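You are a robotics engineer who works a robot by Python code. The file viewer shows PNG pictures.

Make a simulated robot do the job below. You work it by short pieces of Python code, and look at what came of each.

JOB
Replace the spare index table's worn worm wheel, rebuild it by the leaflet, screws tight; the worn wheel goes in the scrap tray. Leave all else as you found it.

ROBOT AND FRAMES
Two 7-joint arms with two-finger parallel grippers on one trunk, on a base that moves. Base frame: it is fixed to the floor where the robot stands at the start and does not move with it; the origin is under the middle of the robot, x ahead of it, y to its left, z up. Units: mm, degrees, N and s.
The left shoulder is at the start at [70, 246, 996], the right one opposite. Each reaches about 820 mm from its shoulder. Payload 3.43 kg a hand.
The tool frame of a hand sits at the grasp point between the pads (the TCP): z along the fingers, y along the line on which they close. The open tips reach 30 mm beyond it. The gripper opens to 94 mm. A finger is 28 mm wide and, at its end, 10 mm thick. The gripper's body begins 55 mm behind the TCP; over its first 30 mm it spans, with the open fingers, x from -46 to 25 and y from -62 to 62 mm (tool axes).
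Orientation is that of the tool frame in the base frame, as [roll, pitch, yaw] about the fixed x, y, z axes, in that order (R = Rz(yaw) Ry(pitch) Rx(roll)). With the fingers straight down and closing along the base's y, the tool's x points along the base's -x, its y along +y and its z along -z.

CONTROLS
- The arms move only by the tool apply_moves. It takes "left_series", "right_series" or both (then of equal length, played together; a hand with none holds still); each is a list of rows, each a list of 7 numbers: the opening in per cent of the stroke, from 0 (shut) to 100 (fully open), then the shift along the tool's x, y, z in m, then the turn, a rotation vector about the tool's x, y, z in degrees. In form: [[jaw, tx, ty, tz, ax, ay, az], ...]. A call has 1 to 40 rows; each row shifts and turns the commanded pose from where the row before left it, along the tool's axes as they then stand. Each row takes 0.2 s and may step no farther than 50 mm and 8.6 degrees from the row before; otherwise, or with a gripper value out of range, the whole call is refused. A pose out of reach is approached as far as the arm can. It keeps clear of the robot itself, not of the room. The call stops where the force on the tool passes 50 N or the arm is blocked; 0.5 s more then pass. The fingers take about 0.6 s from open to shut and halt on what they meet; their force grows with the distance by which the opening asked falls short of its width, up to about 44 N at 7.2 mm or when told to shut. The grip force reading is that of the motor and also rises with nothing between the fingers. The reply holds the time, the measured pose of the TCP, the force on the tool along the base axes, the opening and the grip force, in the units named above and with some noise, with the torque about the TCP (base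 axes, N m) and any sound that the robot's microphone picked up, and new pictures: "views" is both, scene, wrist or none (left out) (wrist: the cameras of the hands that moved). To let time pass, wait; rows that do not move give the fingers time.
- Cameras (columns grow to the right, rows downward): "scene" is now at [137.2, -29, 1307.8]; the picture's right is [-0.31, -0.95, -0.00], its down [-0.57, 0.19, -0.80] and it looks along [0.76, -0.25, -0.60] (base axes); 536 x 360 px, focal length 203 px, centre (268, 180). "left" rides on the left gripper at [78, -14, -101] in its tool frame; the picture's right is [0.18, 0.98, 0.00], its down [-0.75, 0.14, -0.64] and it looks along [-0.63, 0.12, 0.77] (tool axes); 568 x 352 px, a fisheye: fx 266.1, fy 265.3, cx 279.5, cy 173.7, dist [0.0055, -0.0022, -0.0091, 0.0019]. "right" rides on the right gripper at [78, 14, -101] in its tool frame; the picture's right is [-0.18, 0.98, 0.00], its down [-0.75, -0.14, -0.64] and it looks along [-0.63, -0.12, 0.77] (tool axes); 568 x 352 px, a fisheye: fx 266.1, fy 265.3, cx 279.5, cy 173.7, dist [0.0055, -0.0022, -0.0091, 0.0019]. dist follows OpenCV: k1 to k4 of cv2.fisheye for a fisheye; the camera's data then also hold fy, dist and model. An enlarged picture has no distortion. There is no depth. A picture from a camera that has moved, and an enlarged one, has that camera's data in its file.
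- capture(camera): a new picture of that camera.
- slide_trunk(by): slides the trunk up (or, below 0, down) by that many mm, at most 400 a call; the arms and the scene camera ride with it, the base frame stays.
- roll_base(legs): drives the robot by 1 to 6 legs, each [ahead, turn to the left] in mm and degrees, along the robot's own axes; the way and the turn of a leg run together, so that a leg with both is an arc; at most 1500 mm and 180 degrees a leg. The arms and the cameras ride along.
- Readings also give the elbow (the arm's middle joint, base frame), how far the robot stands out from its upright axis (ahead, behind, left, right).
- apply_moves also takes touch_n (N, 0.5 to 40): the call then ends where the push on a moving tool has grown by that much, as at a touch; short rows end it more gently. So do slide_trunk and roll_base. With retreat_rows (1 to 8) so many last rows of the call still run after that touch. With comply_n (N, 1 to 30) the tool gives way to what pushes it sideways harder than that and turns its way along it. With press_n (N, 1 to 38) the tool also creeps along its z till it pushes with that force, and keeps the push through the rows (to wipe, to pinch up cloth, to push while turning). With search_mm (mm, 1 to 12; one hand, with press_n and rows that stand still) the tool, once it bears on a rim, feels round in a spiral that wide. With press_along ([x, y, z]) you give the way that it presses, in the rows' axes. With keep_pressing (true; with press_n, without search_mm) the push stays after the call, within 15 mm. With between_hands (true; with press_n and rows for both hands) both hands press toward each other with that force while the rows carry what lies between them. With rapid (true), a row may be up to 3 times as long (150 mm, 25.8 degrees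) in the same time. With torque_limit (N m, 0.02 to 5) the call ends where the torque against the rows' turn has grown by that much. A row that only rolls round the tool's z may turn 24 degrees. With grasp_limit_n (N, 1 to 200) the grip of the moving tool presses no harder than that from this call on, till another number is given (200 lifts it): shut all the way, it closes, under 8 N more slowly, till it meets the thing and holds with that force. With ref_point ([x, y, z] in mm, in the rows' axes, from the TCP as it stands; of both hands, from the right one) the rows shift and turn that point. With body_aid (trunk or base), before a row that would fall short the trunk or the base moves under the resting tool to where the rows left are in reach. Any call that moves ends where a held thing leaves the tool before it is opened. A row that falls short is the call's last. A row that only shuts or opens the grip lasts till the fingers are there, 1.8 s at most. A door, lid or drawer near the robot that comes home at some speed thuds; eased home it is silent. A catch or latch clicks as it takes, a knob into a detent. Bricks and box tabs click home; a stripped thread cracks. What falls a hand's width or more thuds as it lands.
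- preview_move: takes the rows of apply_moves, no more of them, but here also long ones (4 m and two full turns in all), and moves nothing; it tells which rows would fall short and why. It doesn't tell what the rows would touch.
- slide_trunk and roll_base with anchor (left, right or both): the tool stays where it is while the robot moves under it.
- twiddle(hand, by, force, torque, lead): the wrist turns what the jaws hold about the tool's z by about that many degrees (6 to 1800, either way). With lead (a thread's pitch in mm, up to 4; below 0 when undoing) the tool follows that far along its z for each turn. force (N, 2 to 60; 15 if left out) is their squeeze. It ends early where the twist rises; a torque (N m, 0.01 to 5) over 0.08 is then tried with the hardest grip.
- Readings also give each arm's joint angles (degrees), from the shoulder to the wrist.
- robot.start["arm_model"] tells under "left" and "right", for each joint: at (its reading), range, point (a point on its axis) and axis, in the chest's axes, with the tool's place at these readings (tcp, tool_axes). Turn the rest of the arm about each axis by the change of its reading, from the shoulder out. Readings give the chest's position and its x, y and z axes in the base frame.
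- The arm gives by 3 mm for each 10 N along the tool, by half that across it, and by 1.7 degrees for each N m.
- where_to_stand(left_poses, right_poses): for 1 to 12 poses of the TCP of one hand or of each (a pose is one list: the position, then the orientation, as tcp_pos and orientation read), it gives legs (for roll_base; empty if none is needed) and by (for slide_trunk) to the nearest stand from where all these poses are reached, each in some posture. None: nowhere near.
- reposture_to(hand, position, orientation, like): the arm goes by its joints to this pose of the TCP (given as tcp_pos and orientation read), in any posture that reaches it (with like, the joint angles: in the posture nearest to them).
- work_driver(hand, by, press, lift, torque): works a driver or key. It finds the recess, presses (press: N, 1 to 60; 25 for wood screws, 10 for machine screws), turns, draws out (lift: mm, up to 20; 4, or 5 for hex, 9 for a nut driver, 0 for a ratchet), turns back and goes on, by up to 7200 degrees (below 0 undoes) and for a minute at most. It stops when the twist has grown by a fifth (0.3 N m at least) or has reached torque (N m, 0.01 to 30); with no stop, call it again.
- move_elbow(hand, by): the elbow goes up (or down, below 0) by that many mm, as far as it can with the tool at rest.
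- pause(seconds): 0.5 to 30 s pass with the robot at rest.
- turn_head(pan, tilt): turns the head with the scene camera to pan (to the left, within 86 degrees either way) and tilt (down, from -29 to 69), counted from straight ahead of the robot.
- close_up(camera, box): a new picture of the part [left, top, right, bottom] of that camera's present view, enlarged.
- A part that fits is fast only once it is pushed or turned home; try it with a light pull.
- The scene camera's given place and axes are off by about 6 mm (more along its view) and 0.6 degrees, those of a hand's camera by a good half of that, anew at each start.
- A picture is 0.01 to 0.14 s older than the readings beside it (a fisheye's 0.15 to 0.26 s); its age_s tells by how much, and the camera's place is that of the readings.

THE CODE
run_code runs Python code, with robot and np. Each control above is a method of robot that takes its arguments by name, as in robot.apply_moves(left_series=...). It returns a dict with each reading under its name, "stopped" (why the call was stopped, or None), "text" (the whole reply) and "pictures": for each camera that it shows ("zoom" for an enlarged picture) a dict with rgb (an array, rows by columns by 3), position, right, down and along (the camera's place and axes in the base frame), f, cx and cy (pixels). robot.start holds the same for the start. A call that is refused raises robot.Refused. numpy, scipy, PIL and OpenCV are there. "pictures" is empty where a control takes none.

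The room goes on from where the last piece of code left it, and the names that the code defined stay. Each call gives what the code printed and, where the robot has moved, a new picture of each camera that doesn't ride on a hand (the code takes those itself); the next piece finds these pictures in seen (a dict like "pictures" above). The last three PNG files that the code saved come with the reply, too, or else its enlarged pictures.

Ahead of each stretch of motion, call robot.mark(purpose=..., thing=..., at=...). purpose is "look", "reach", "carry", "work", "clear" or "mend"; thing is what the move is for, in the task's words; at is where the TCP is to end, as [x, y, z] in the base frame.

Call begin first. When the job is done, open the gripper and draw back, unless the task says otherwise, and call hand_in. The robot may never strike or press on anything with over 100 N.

Request:
begin()

```text
The code runs in /workdir/runs/start0.
time_s: 0.0
left_tcp_pos: [489.9, 2.1, 988.5]
left_orientation: [-180.0, 0.0, -180.0]
left_ft_force: [-0.5, -0.4, -0.6]
left_torque: [0.01, 0.0, -0.01]
left_grip_width: 93.8
left_grip_force: 0.1
left_joint angles: [154.1, -8.5, 32.8, 79.4, 18.6, -88.6, 61.1]
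left_elbow: [219.3, 188.3, 1240.2]
right_tcp_pos: [365.7, -413.8, 1035.9]
right_orientation: [-180.0, 0.1, 179.9]
right_ft_force: [-0.1, 0.0, -0.6]
right_torque: [0.01, -0.01, 0.0]
right_grip_width: 93.9
right_grip_force: 0.0
right_joint angles: [169.6, -19.8, -45.4, 109.5, 49.8, -93.4, -21.6]
right_elbow: [140.5, -168.4, 1265.1]
trunk travel left (down, up): [-576.0, 264.0]
robot x, y, heading: [-4.1, 2.0, 0.2]
stands out: [548.0, 272.0, 309.0, 476.0]
chest position: [-0.7, 0.5, 996.1]
chest axes: [[1.0, 0.0, -0.0001], [0.0, 1.0, 0.0001], [0.0001, -0.0001, 1.0]]
head pan, tilt: [-18.3, 37.0]
at 0 s; pictures: scene
```

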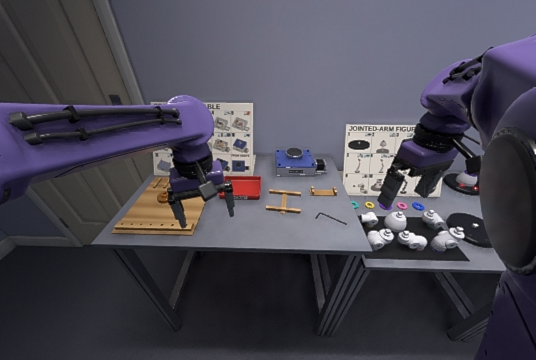

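```python
import numpy as np, cv2, os
from PIL import Image
print(robot.start.keys())
print(robot.start['arm_model'])
def save(p, name, scale=1):
    im = Image.fromarray(p['rgb'].astype(np.uint8))
    if scale!=1: im = im.resize((int(im.width*scale), int(im.height*scale)), Image.LANCZOS)
    im.save(name)
r = robot.close_up(camera='scene', box=[145,95,265,180])
print(r.keys()); p=r['pictures']['zoom']; print({k:(v if k!='rgb' else v.shape) for k,v in p.items()})
save(p,'a.png')
r = robot.close_up(camera='scene', box=[255,135,355,235]); save(r['pictures']['zoom'],'b.png')
r = robot.close_up(camera='scene', box=[100,160,270,245]); save(r['pictures']['zoom'],'c.png')
```

```text
dict_keys(['stopped', 'text', 'time_s', 'left_tcp_pos', 'left_orientation', 'left_ft_force', 'left_torque', 'left_grip_width', 'left_grip_force', 'left_joint angles', 'left_elbow', 'right_tcp_pos', 'right_orientation', 'right_ft_force', 'right_torque', 'right_grip_width', 'right_grip_force', 'right_joint angles', 'right_elbow', 'trunk travel left (down, up)', 'robot x, y, heading', 'stands out', 'chest position', 'chest axes', 'head pan, tilt', 'pictures', 'arm_model'])
{'left': {'at': [154.11, -8.48, 32.78, 79.42, 18.57, -88.6, 61.05], 'range': [[-66.0, 170.0], [-23.0, 147.0], [-147.0, 147.0], [2.0, 144.0], [-164.0, 164.0], [-164.0, 164.0], [-172.0, 172.0]], 'point': [[69.9, 177.2, 0.1], [69.9, 246.4, 0.1], [107.4, 233.6, 77.3], [216.3, 187.8, 244.7], [309.4, 127.2, 244.3], [488.7, 1.3, 183.4], [488.7, 1.3, 128.4]], 'axis': [[0.0, -1.0, 0.0001], [-0.8997, 0.0, 0.4366], [-0.4318, 0.1474, -0.8898], [0.5412, 0.8315, -0.1249], [-0.7885, 0.5535, 0.268], [-0.7582, -0.4185, 0.5001], [-0.0004, 0.0004, 1.0]], 'slides': [False, False, False, False, False, False, False], 'tcp': [488.8, 1.2, -6.6], 'tool_axes':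 [[-1.0, 0.0005, -0.0004], [0.0005, 1.0, -0.0004], [0.0004, -0.0004, -1.0]]}, 'right': {'at': [169.6, -19.82, -45.35, 109.55, 49.76, -93.37, -21.58], 'range': [[-66.0, 170.0], [-23.0, 147.0], [-147.0, 147.0], [2.0, 144.0], [-164.0, 164.0], [-164.0, 164.0], [-172.0, 172.0]], 'point': [[69.9, -177.0, 0.1], [69.9, -246.2, 0.1], [84.6, -216.7, 80.5], [140.8, -167.8, 271.3], [220.9, -244.6, 276.3], [365.4, -413.9, 229.6], [365.5, -413.9, 174.6]], 'axis': [[0.0, -1.0, 0.0001], [0.9836, 0.0, -0.1804], [0.1697, 0.3392, 0.9253], [0.6568, 0.6611, -0.3628], [0.6356, -0.7442, -0.2054], [-0.3177, -0.8053, -0.5005], [0.0011, 0.0, -1.0]], 'slides': [False, False, False, False, False, False, False], 'tcp': [365.6, -413.9, 39.6], 'tool_axes': [[-1.0, -0.0004, -0.0011], [-0.0004, 1.0, 0.0], [0.0011, 0.0, -1.0]]}}
dict_keys(['stopped', 'text', '4.24 times; it has an f, cx and cy of its own', 'pictures'])
{'position': array([ 137.2,  -29. , 1307.8]), 'right': array([-3.140e-01, -9.494e-01, -1.000e-04]), 'down': array([-0.5711,  0.1889, -0.7988]), 'along': array([ 0.7585, -0.2508, -0.6015]), 'f': 860.0, 'cx': 534.8, 'cy': 360.0, 'age_s': 0.038, 'rgb': (360, 536, 3)}
at 0 s; pictures: a.png, b.png, c.png
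```

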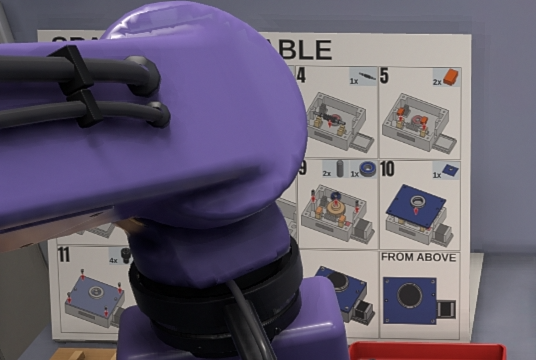

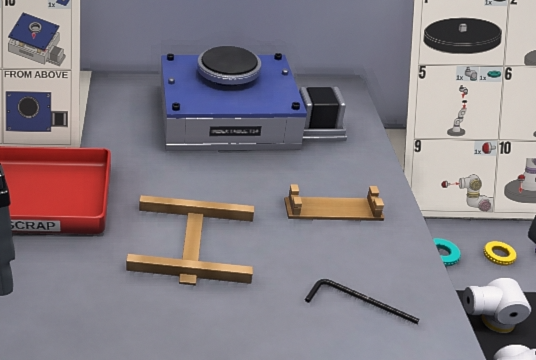

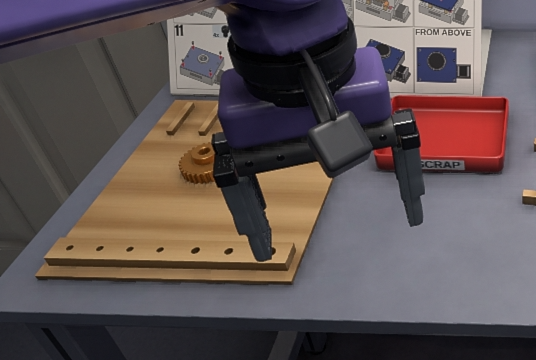

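```python
r = robot.capture(camera='left'); pl=r['pictures']['left']; save(pl,'a.png',2)
print({k:(v if k!='rgb' else v.shape) for k,v in pl.items()})
r = robot.capture(camera='right'); pr=r['pictures']['right']; save(pr,'b.png',2)
r = robot.capture(camera='scene'); ps=r['pictures']['scene']; save(ps,'c.png',2)
```

```text
{'position': array([ 411.8,  -13. , 1090.3]), 'right': array([-1.848e-01,  9.828e-01, -8.000e-04]), 'down': array([0.7533, 0.1422, 0.6422]), 'along': array([ 0.6312,  0.118 , -0.7665]), 'f': 266.1, 'cx': 279.5, 'cy': 173.7, 'fy': 265.3, 'dist': array([ 0.0055, -0.0022, -0.0091,  0.0019]), 'model': 'fisheye', 'age_s': 0.184, 'rgb': (352, 568, 3)}
at 0 s; pictures: a.png, b.png, c.png
```

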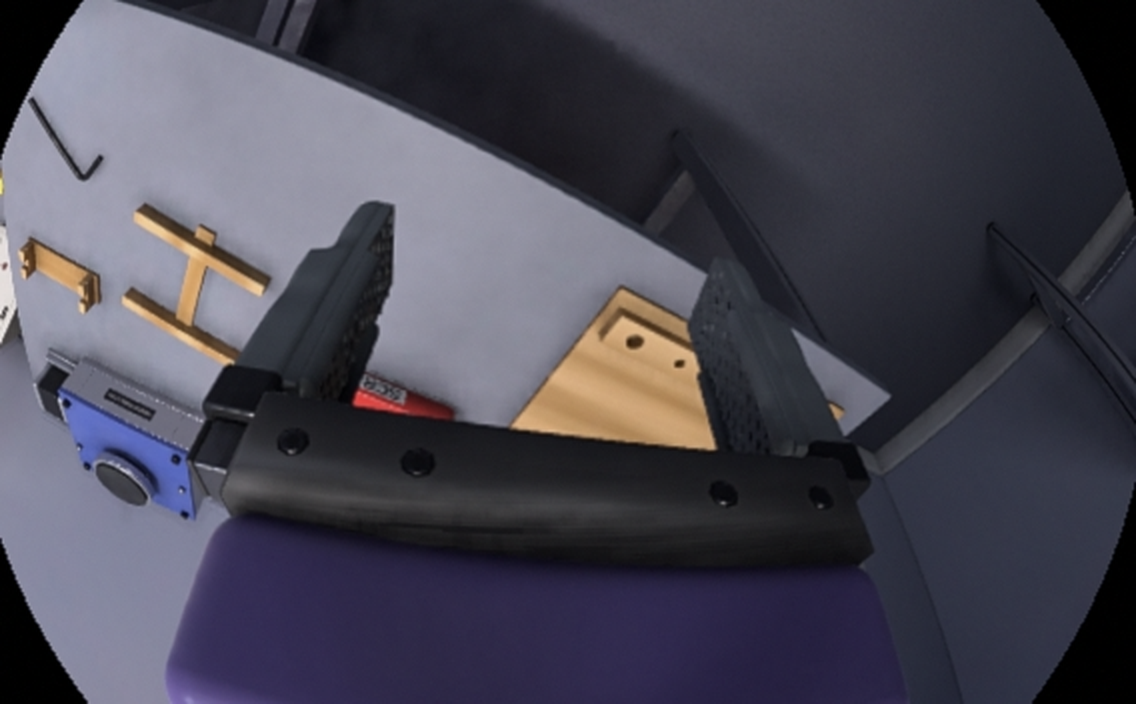

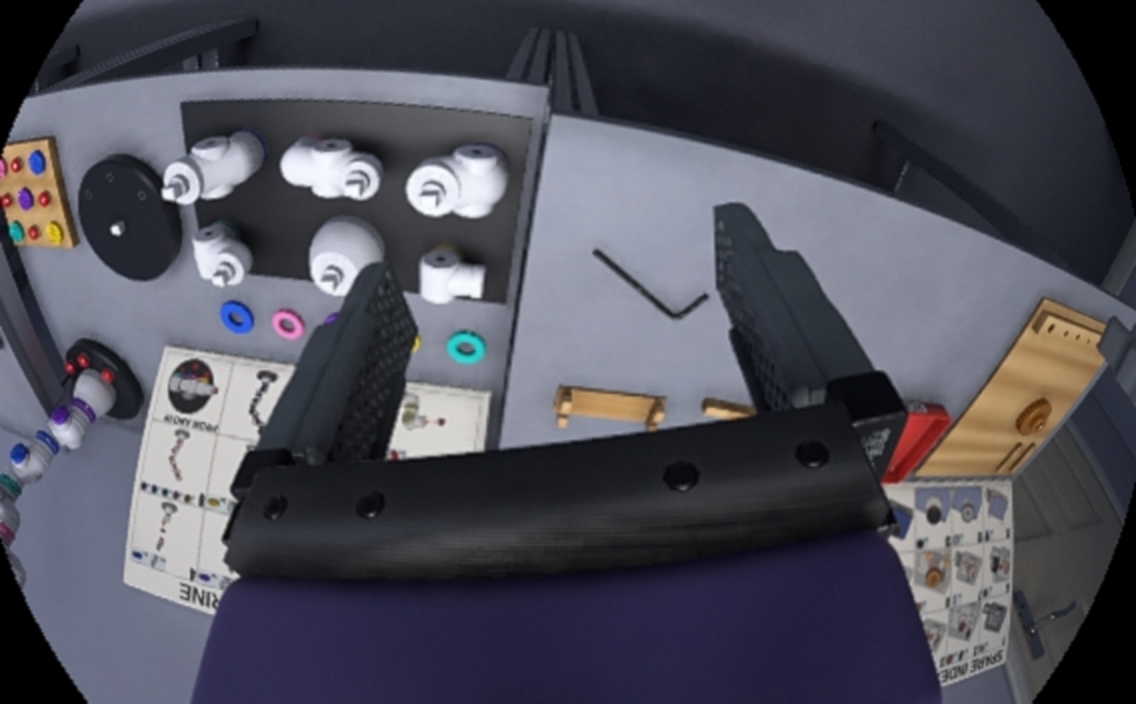

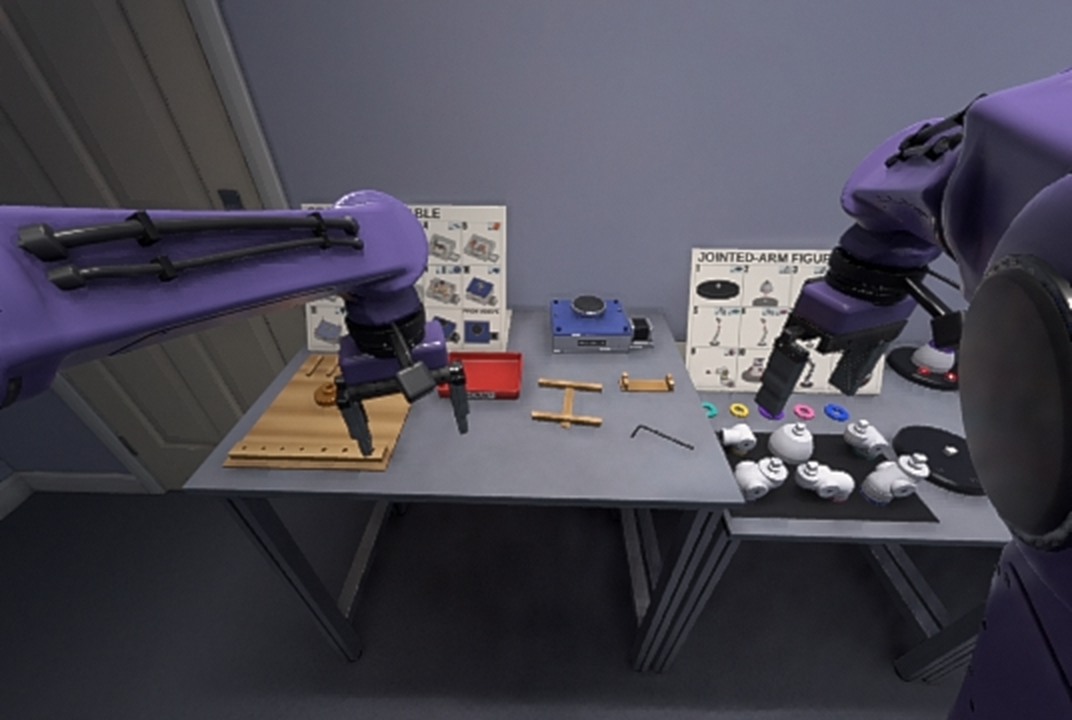

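```python
r = robot.close_up(camera='right', box=[435,235,515,345]); p=r['pictures']['zoom']; print(r['text'])
Image.fromarray(p['rgb'][::-1,::-1]).resize((1136,704),Image.LANCZOS).save('a.png')
r = robot.close_up(camera='scene', box=[205,105,262,177]); p=r['pictures']['zoom']; print(r['text']); save(p,'b.png',2)
r = robot.close_up(camera='scene', box=[268,140,335,182]); p=r['pictures']['zoom']; print(r['text']); save(p,'c.png',2)
```

```text
2.29 times; it has an f, cx and cy of its own
5.00 times; it has an f, cx and cy of its own
8.00 times; it has an f, cx and cy of its own
at 0 s; pictures: a.png, b.png, c.png
```

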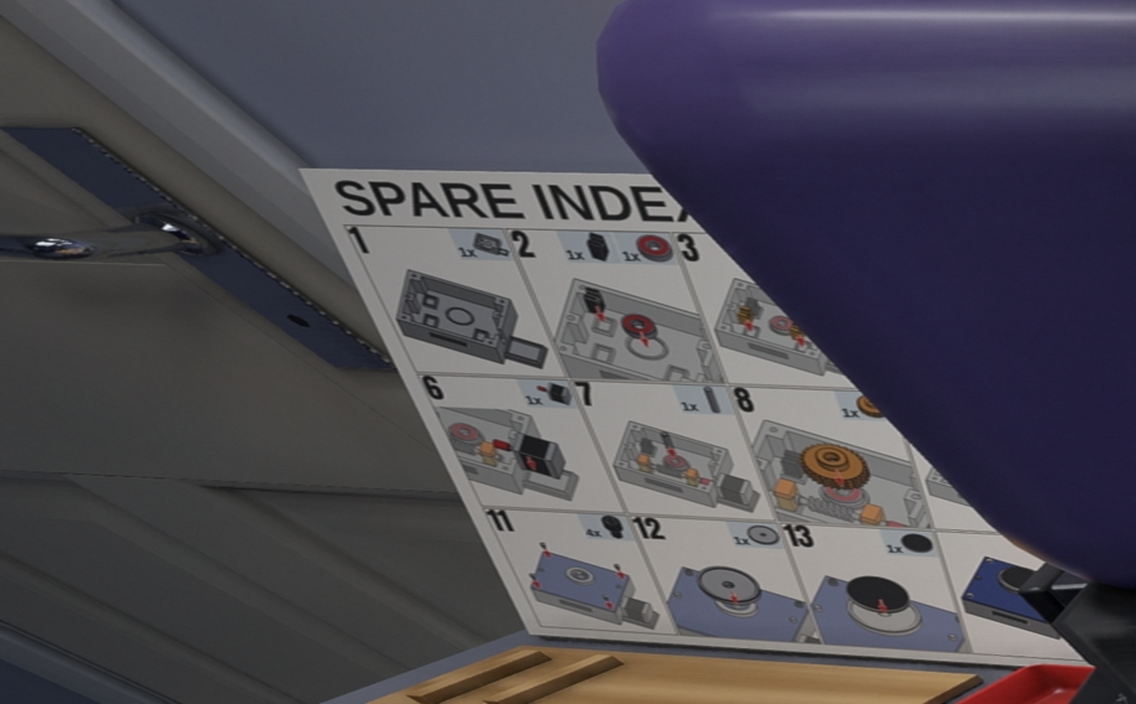

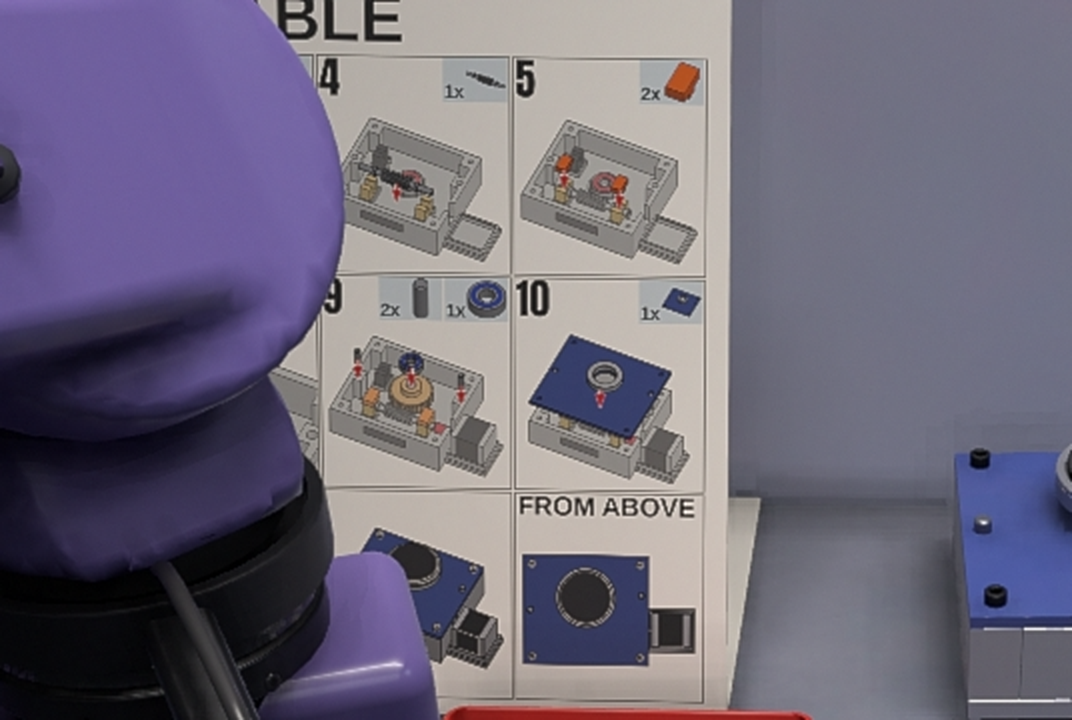

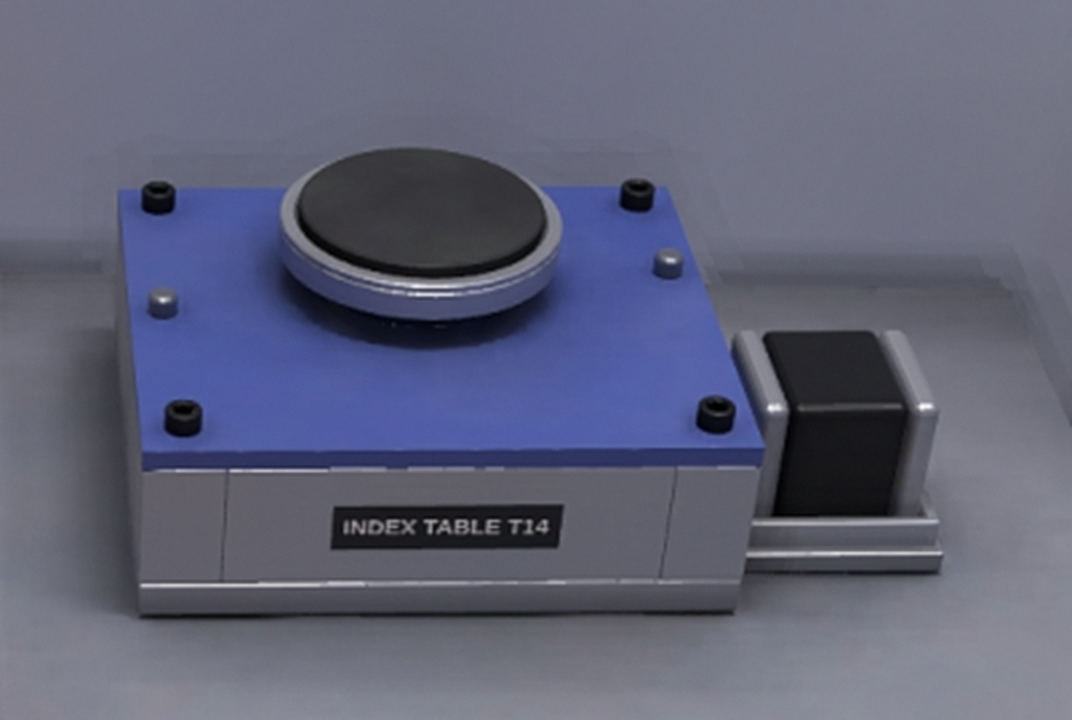

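```python
def zoom(cam, box, name=None, scale=2, flip=False):
    r = robot.close_up(camera=cam, box=[float(b) for b in box]); p=r['pictures']['zoom']
    if name:
        a = p['rgb'][::-1,::-1] if flip else p['rgb']
        im=Image.fromarray(a); im=im.resize((int(im.width*scale),int(im.height*scale)),Image.LANCZOS); im.save(name)
    return p
p=zoom('right',[455,240,490,268],'a.png',flip=True); print(p['f'])
p=zoom('right',[452,268,492,298],'b.png',flip=True); print(p['f'])
p=zoom('scene',[212,130,256,160],'c.png'); print(p['f'])
```

```text
2022.4
1615.1
2436.6
at 0 s; pictures: a.png, b.png, c.png
```

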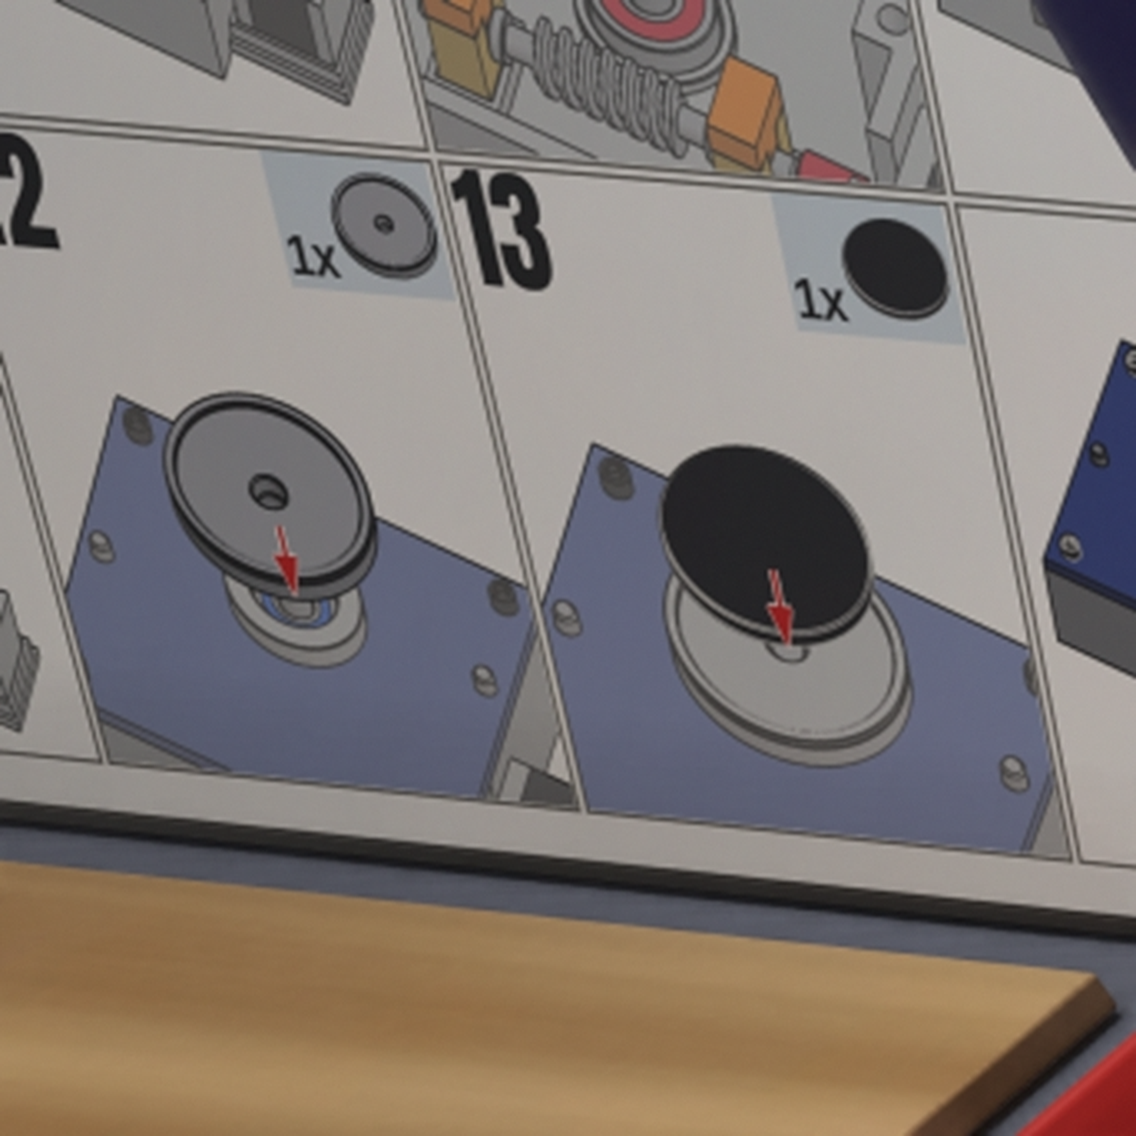

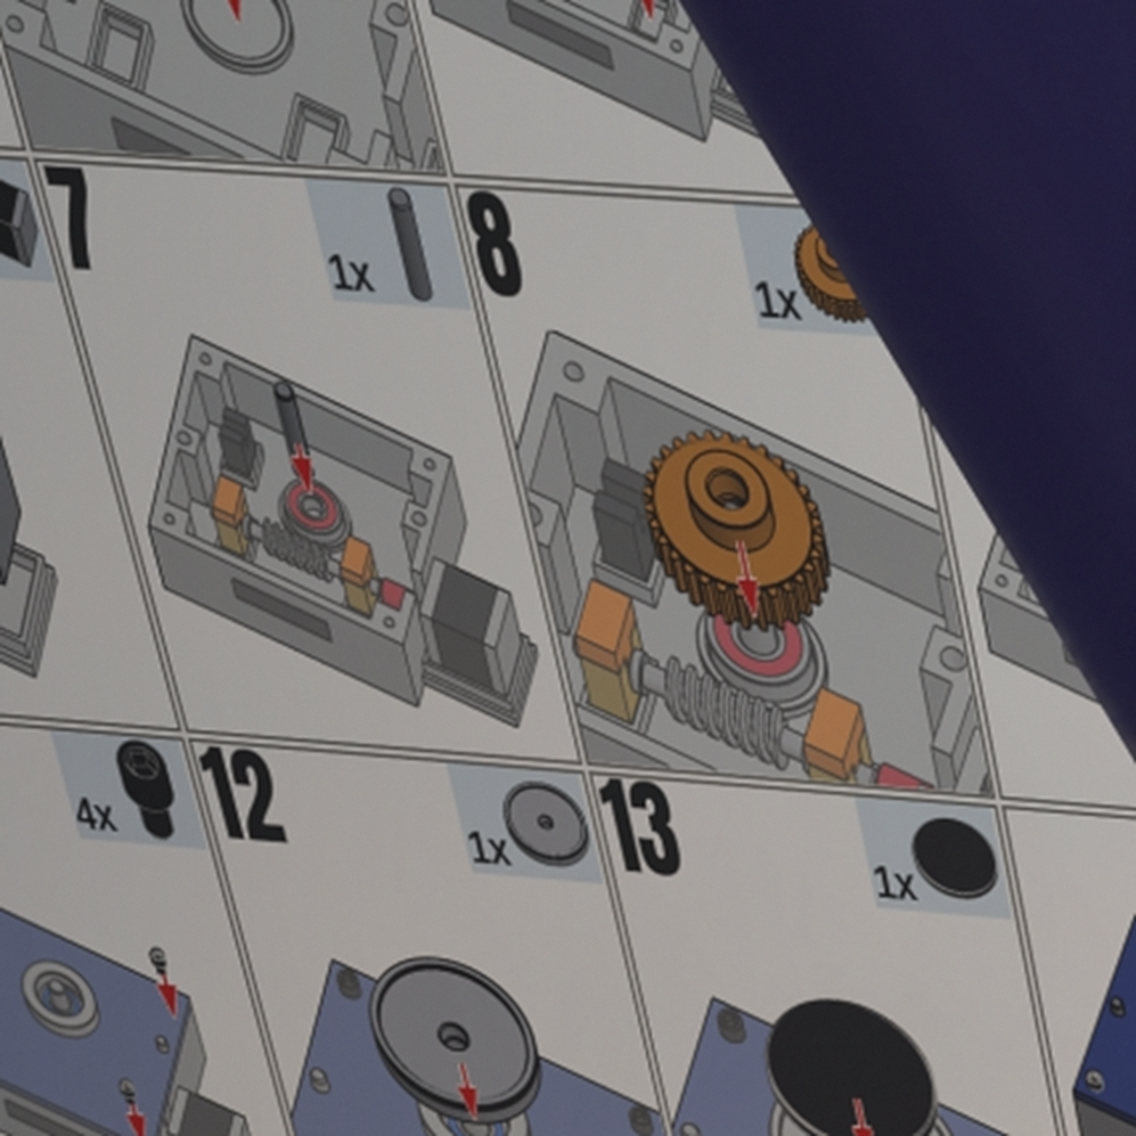

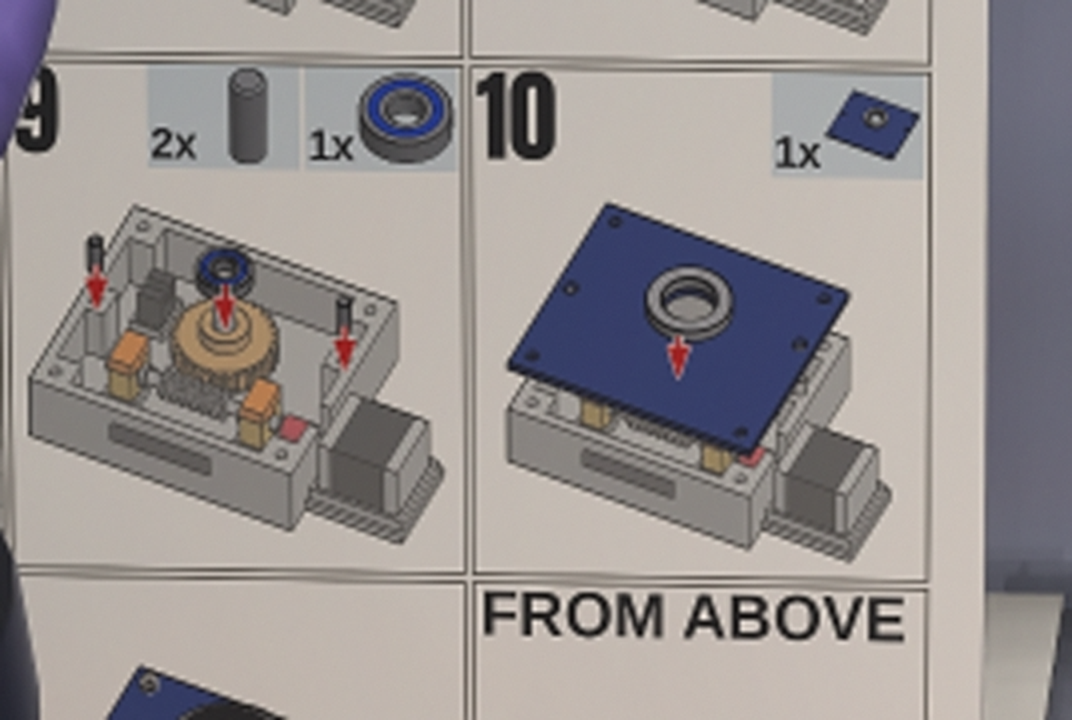

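```python
from scipy.spatial.transform import Rotation as Rot
from scipy.optimize import least_squares
def ray(p,u,v):
    x=(u-p['cx'])/p['f']; y=(v-p['cy'])/p.get('fy',p['f'])
    if p.get('model')=='fisheye':
        td=np.hypot(x,y); th=td; k=p['dist']
        for _ in range(20):
            th=td/(1+k[0]*th**2+k[1]*th**4+k[2]*th**6+k[3]*th**8)
        s=np.sin(th)/td if td>1e-9 else 1
        d=np.array([x*s,y*s,np.cos(th)])
    else: d=np.array([x,y,1.])
    d=d[0]*np.array(p['right'])+d[1]*np.array(p['down'])+d[2]*np.array(p['along'])
    return np.array(p['position'],float), d/np.linalg.norm(d)
def proj(p,X):
    X=np.atleast_2d(np.array(X,float))-p['position']
    c=np.stack([X@p['right'],X@p['down'],X@p['along']],1)
    if p.get('model')=='fisheye':
        r=np.hypot(c[:,0],c[:,1]); th=np.arctan2(r,c[:,2]); k=p['dist']
        td=th*(1+k[0]*th**2+k[1]*th**4+k[2]*th**6+k[3]*th**8)
        x=c[:,0]/r*td; y=c[:,1]/r*td
    else: x=c[:,0]/c[:,2]; y=c[:,1]/c[:,2]
    return np.stack([x*p['f']+p['cx'], y*p.get('fy',p['f'])+p['cy']],1).squeeze()
def onz(p,u,v,z):
    o,d=ray(p,u,v); return o+d*(z-o[2])/d[2]
def tri(obs):
    A=np.zeros((3,3));b=np.zeros(3)
    rs=[ray(*o) for o in obs]
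    for o,d in rs:
        M=np.eye(3)-np.outer(d,d);A+=M;b+=M@o
    X=np.linalg.solve(A,b)
    return X,[round(float(np.linalg.norm(np.cross(X-o,d))),2) for o,d in rs]
np.set_printoptions(precision=2,suppress=True,linewidth=150)
zs=zoom('scene',[260,180,355,232],'a.png',2)
zl=zoom('left',[5,40,140,185],'b.png',2)
zr=zoom('right',[270,115,385,220],'c.png',2)
print(zs['rgb'].shape,zl['rgb'].shape,zr['rgb'].shape)
```

```text
(360, 536, 3) (568, 568, 3) (568, 568, 3)
at 0 s; pictures: a.png, b.png, c.png
```

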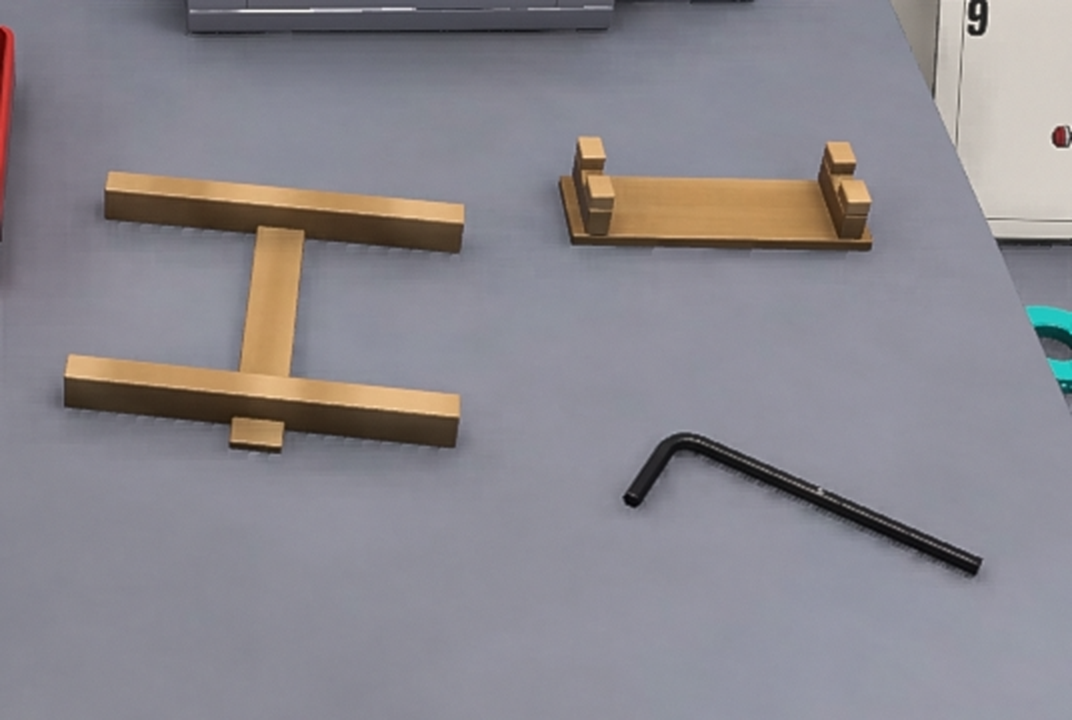

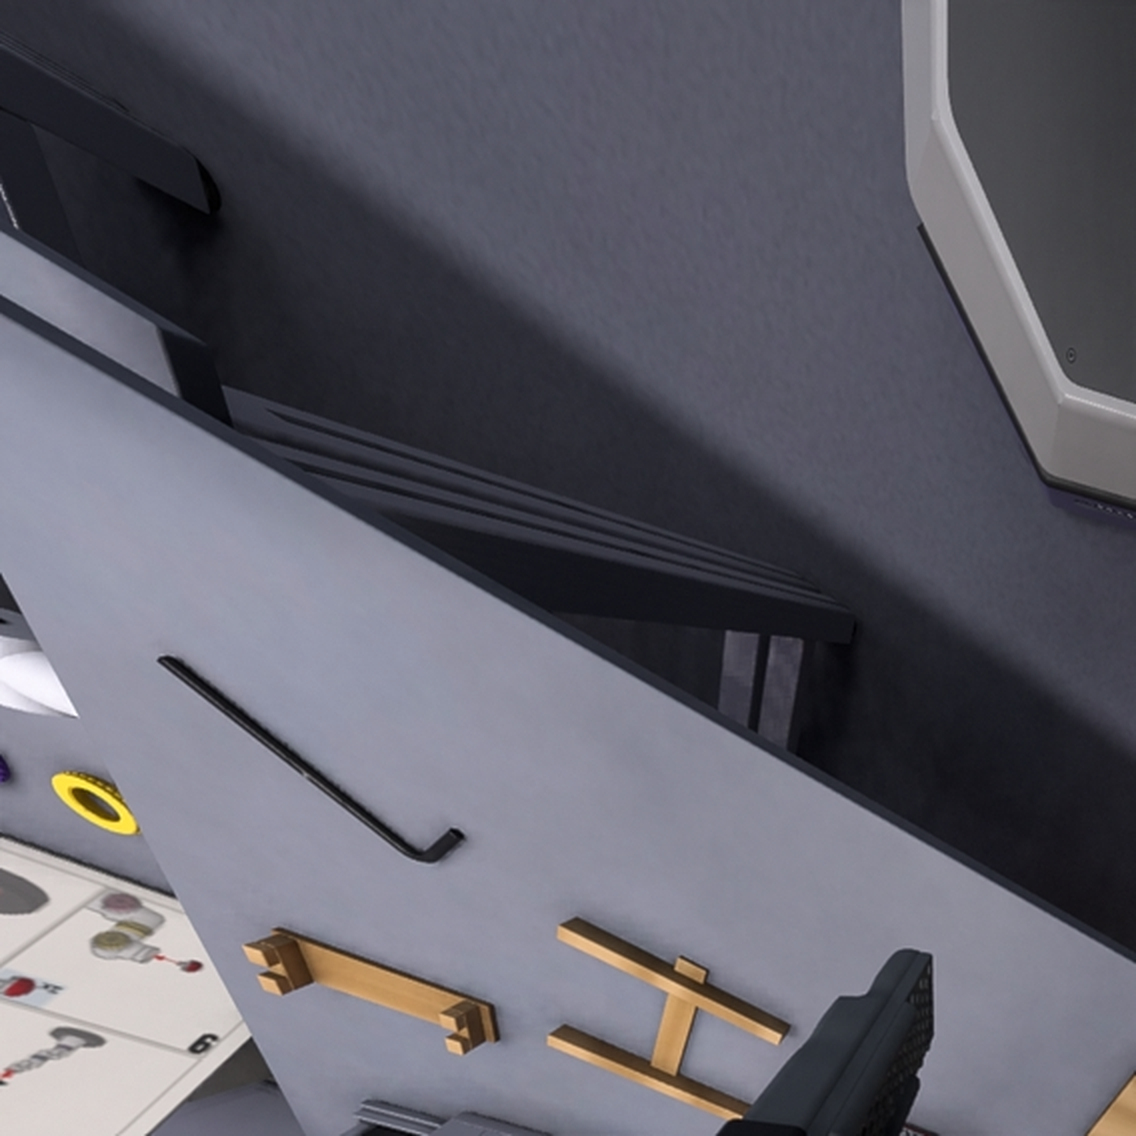

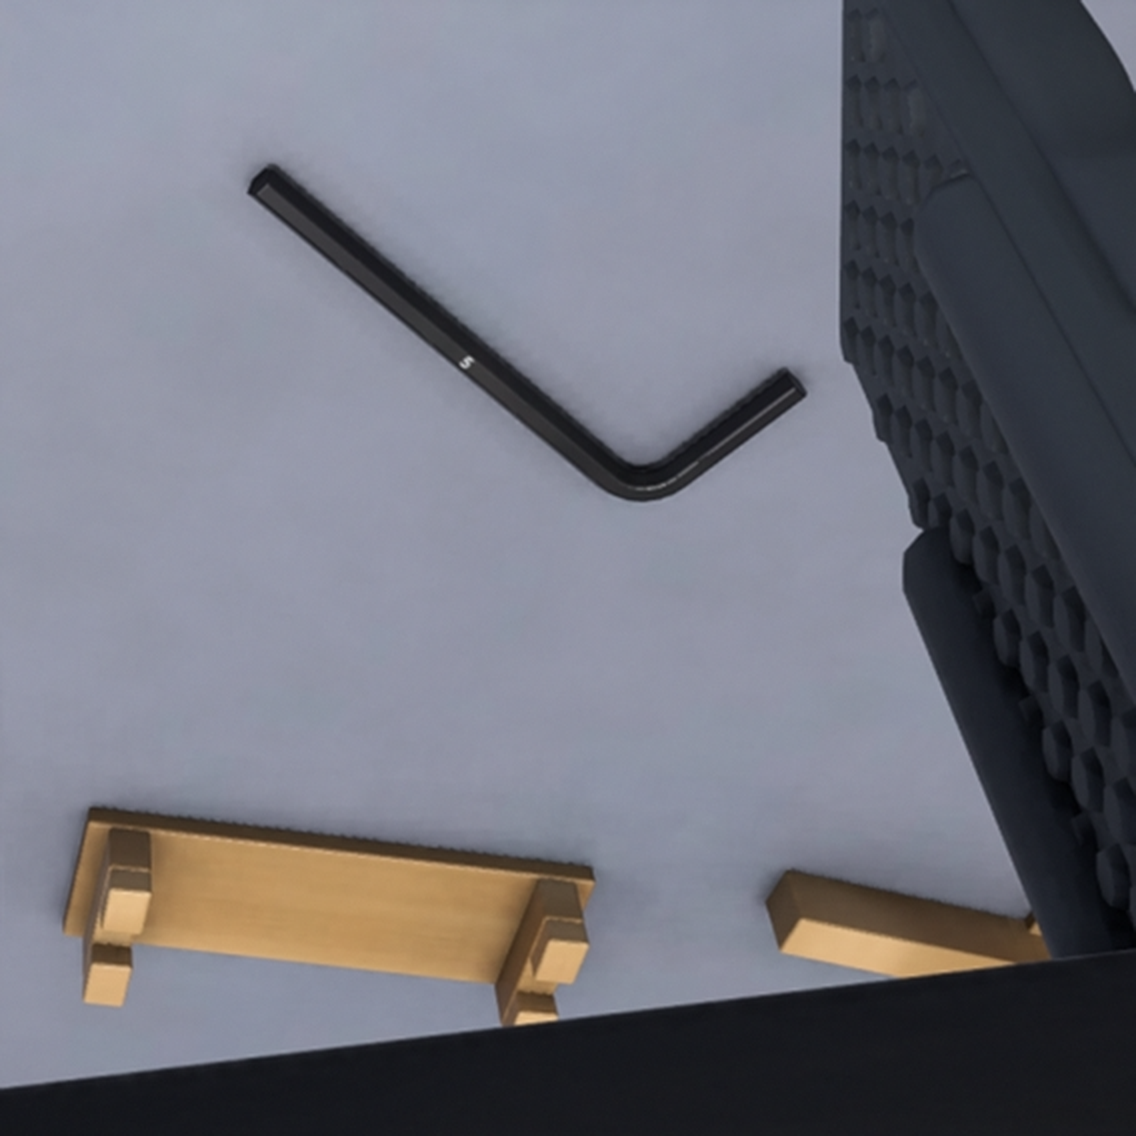

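```python
def T(*obs): 
    X,e=tri([(p,u/2,v/2) for p,u,v in obs]); return X,e
print('long tip',T((zs,978,567),(zl,163,660),(zr,260,179)))
print('short tip',T((zs,632,499),(zl,459,834),(zr,796,381)))
print('5',T((zs,820,490),(zl,305,774),(zr,466,362)))
print('cradle corner',T((zs,871,250),(zl,277,930),(zr,91,808)))
print('cradle corner2',T((zs,572,245),(zl,492,1005),(zr,589,868)))
zs2=zoom('scene',[268,140,335,182],'a.png',2)
zl2=zoom('left',[12,170,112,265],'b.png',2)
zs3=zoom('scene',[105,168,215,240],'c.png',2)
```

```text
long tip (array([ 480.06, -409.82,  797.76]), [5.29, 3.63, 2.16])
short tip (array([ 534.52, -327.8 ,  796.88]), [4.79, 3.04, 2.06])
5 (array([ 517.77, -381.17,  800.08]), [4.77, 2.52, 2.43])
cradle corner (array([ 609.9 , -460.37,  796.97]), [5.77, 4.42, 1.6])
cradle corner2 (array([ 643.97, -367.01,  796.16]), [5.2, 3.37, 1.86])
at 0 s; pictures: a.png, b.png, c.png
```

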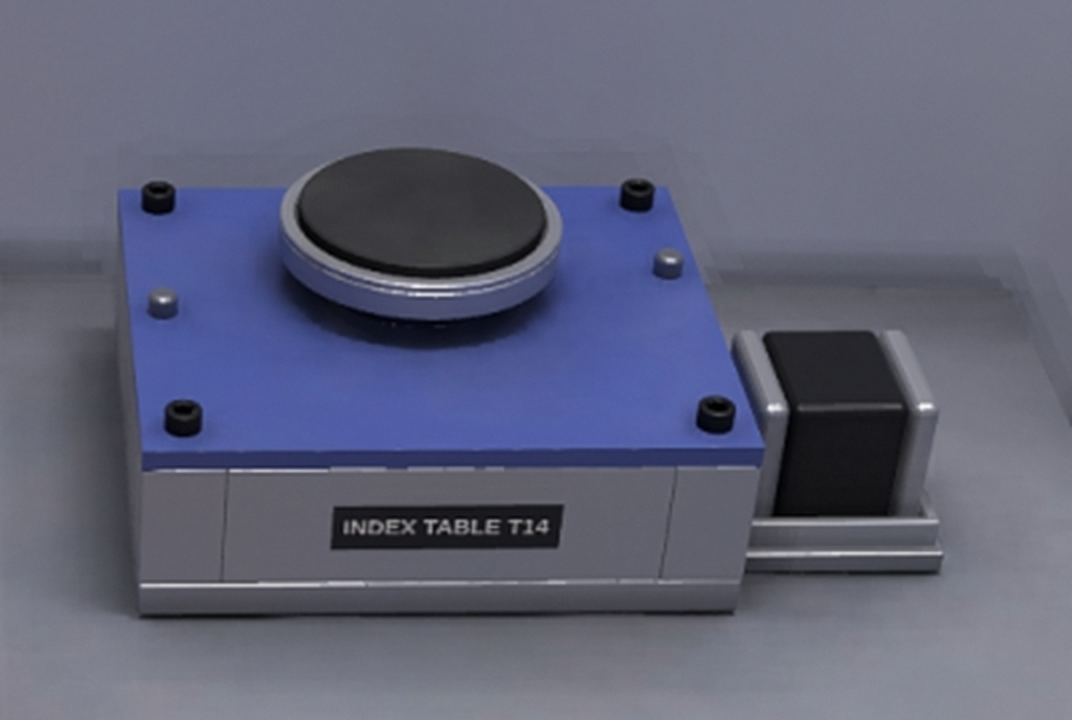

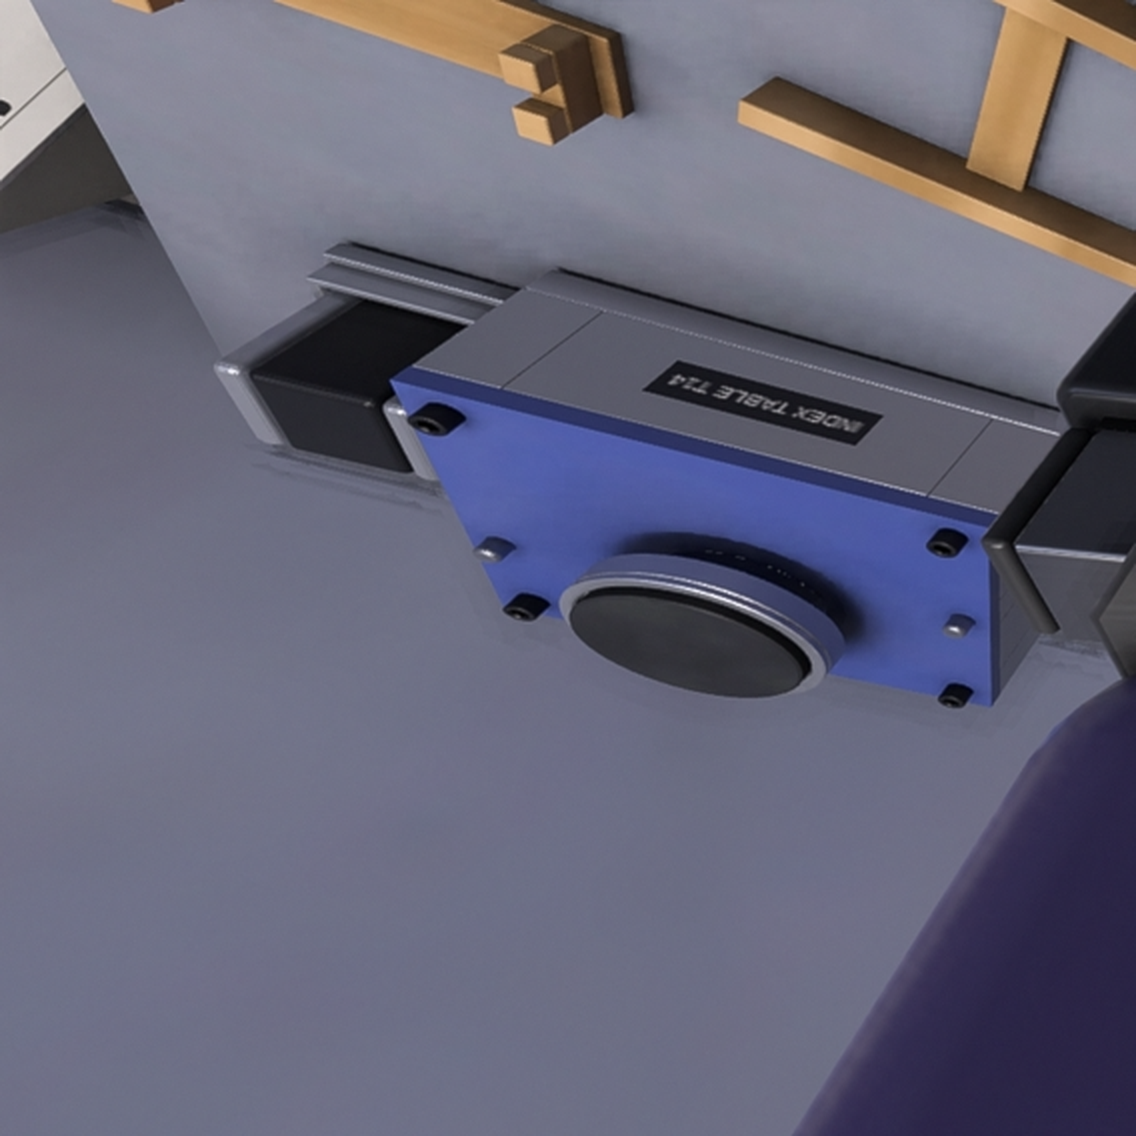

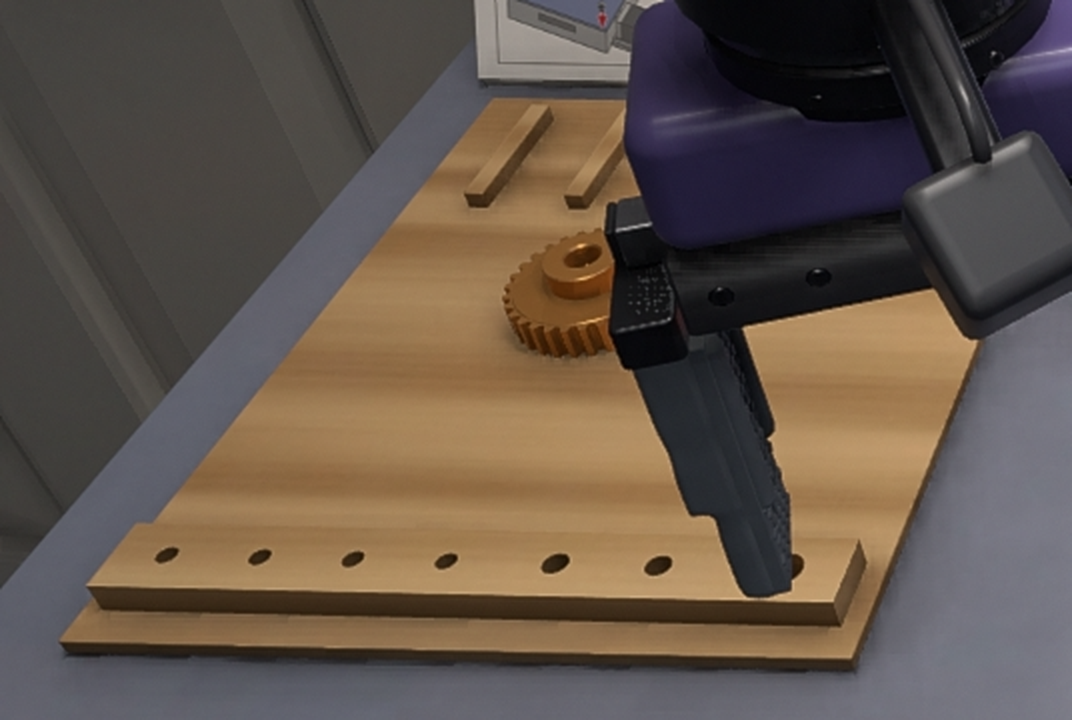

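```python
for n,a,b in [('FR',(716,405),(429,424)),('FL',(183,409),(942,546)),('BR',(637,187),(519,611)),('BL',(158,190),(951,700)),('pad',(422,211),(688,642))]:
    print(n,T((zs2,*a),(zl2,*b)))
Z=lambda p,u,v,z: onz(p,u/2,v/2,z)
print('board',[Z(zs3,u,v,800) for u,v in [(61,643),(856,658),(492,98)]])
print('holes',[Z(zs3,u,v,812) for u,v in [(167,554),(260,556),(353,559),(446,561),(555,564),(658,566),(790,568)]])
print('wheel',Z(zs3,583,254,825))
print('H',[Z(zs,u,v,810) for u,v in [(108,173),(464,205),(69,355),(459,395)]])
print('table',[Z(ps,u,v,795) for u,v in [(185,488),(742,502),(668,310)]])
print('tray',[Z(ps,u,v,820) for u,v in [(440,388),(521,390),(521,353),(450,352)]])
print('housing base',[Z(zs2,u,v,795) for u,v in [(139,614),(735,610),(940,572)]])
print('leaflet',[Z(ps,u,v,795) for u,v in [(308,351),(505,351)]])
```

```text
FR (array([ 762.79, -431.95,  853.64]), [3.03, 3.03])
FL (array([ 799.62, -297.  ,  856.23]), [2.31, 2.31])
BR (array([ 869.82, -463.28,  856.76]), [2.93, 2.93])
BL (array([ 905.83, -329.37,  859.37]), [2.39, 2.39])
pad (array([ 847.61, -384.36,  873.93]), [2.51, 2.51])
board [array([671.14, 304.16, 800.  ]), array([585.97,  65.24, 800.  ]), array([946.71, 205.63, 800.  ])]
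holes [array([688.4 , 273.37, 812.  ]), array([678.01, 244.62, 812.  ]), array([667.18, 215.87, 812.  ]), array([656.84, 187.27, 812.  ]), array([644.46, 153.79, 812.  ]), array([633.16, 122.27, 812.  ]), array([618.96,  81.97, 812.  ])]
wheel [788.67 151.3  825.  ]
H [array([ 705.89, -223.42,  810.  ]), array([ 652.63, -331.07,  810.  ]), array([ 626.12, -183.75,  810.  ]), array([ 572.49, -290.79,  810.  ])]
table [array([647.99, 349.35, 795.  ]), array([ 369.72, -416.94,  795.  ]), array([ 877.87, -622.9 ,  795.  ])]
tray [array([726.63, -38.87, 820.  ]), array([ 674.76, -178.01,  820.  ]), array([ 784.54, -210.75,  820.  ]), array([833.64, -73.49, 820.  ])]
housing base [array([ 793.29, -285.16,  795.  ]), array([ 744.77, -437.61,  795.  ]), array([ 742.93, -499.23,  795.  ])]
leaflet [array([969.55, 215.37, 795.  ]), array([ 835.65, -189.31,  795.  ])]
at 0 s; pictures: none, as the robot has not moved
```

```python
zt=zoom('scene',[90,230,380,350],'a.png',2)
zb=zoom('left',[130,0,330,100],'b.png',2)
zb2=zoom('right',[330,0,540,110],'c.png',2)
def down(yaw): return [180,0,180+yaw]
print(robot.where_to_stand(right_poses=[[763,-432,930]+down(-16),[800,-297,930]+down(-16),[870,-463,930]+down(-16),[906,-329,930]+down(-16),[848,-384,850]+down(-16),[755,-125,850]+down(-16),[640,-257,850]+down(-16),[789,151,840]+down(0)]))
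print(robot.where_to_stand(right_poses=[[763,-432,930]+down(-16),[800,-297,930]+down(-16),[870,-463,930]+down(-16),[906,-329,930]+down(-16),[848,-384,850]+down(-16),[755,-125,850]+down(-16),[640,-257,850]+down(-16)],left_poses=[[510,-370,825]+down(-60),[789,151,840]+down(0)]))
```

```text
{'stopped': None, 'text': 'legs: [[0.0, 11.3], [382.4, 0.0], [0.0, -11.3]]\nby: 200.0', 'legs': [[0.0, 11.3], [382.4, 0.0], [0.0, -11.3]], 'by': 200.0, 'pictures': {}}
{'stopped': None, 'text': 'legs: None\nby: None', 'legs': None, 'by': None, 'pictures': {}}
at 0 s; pictures: scene, a.png, b.png, c.png
```

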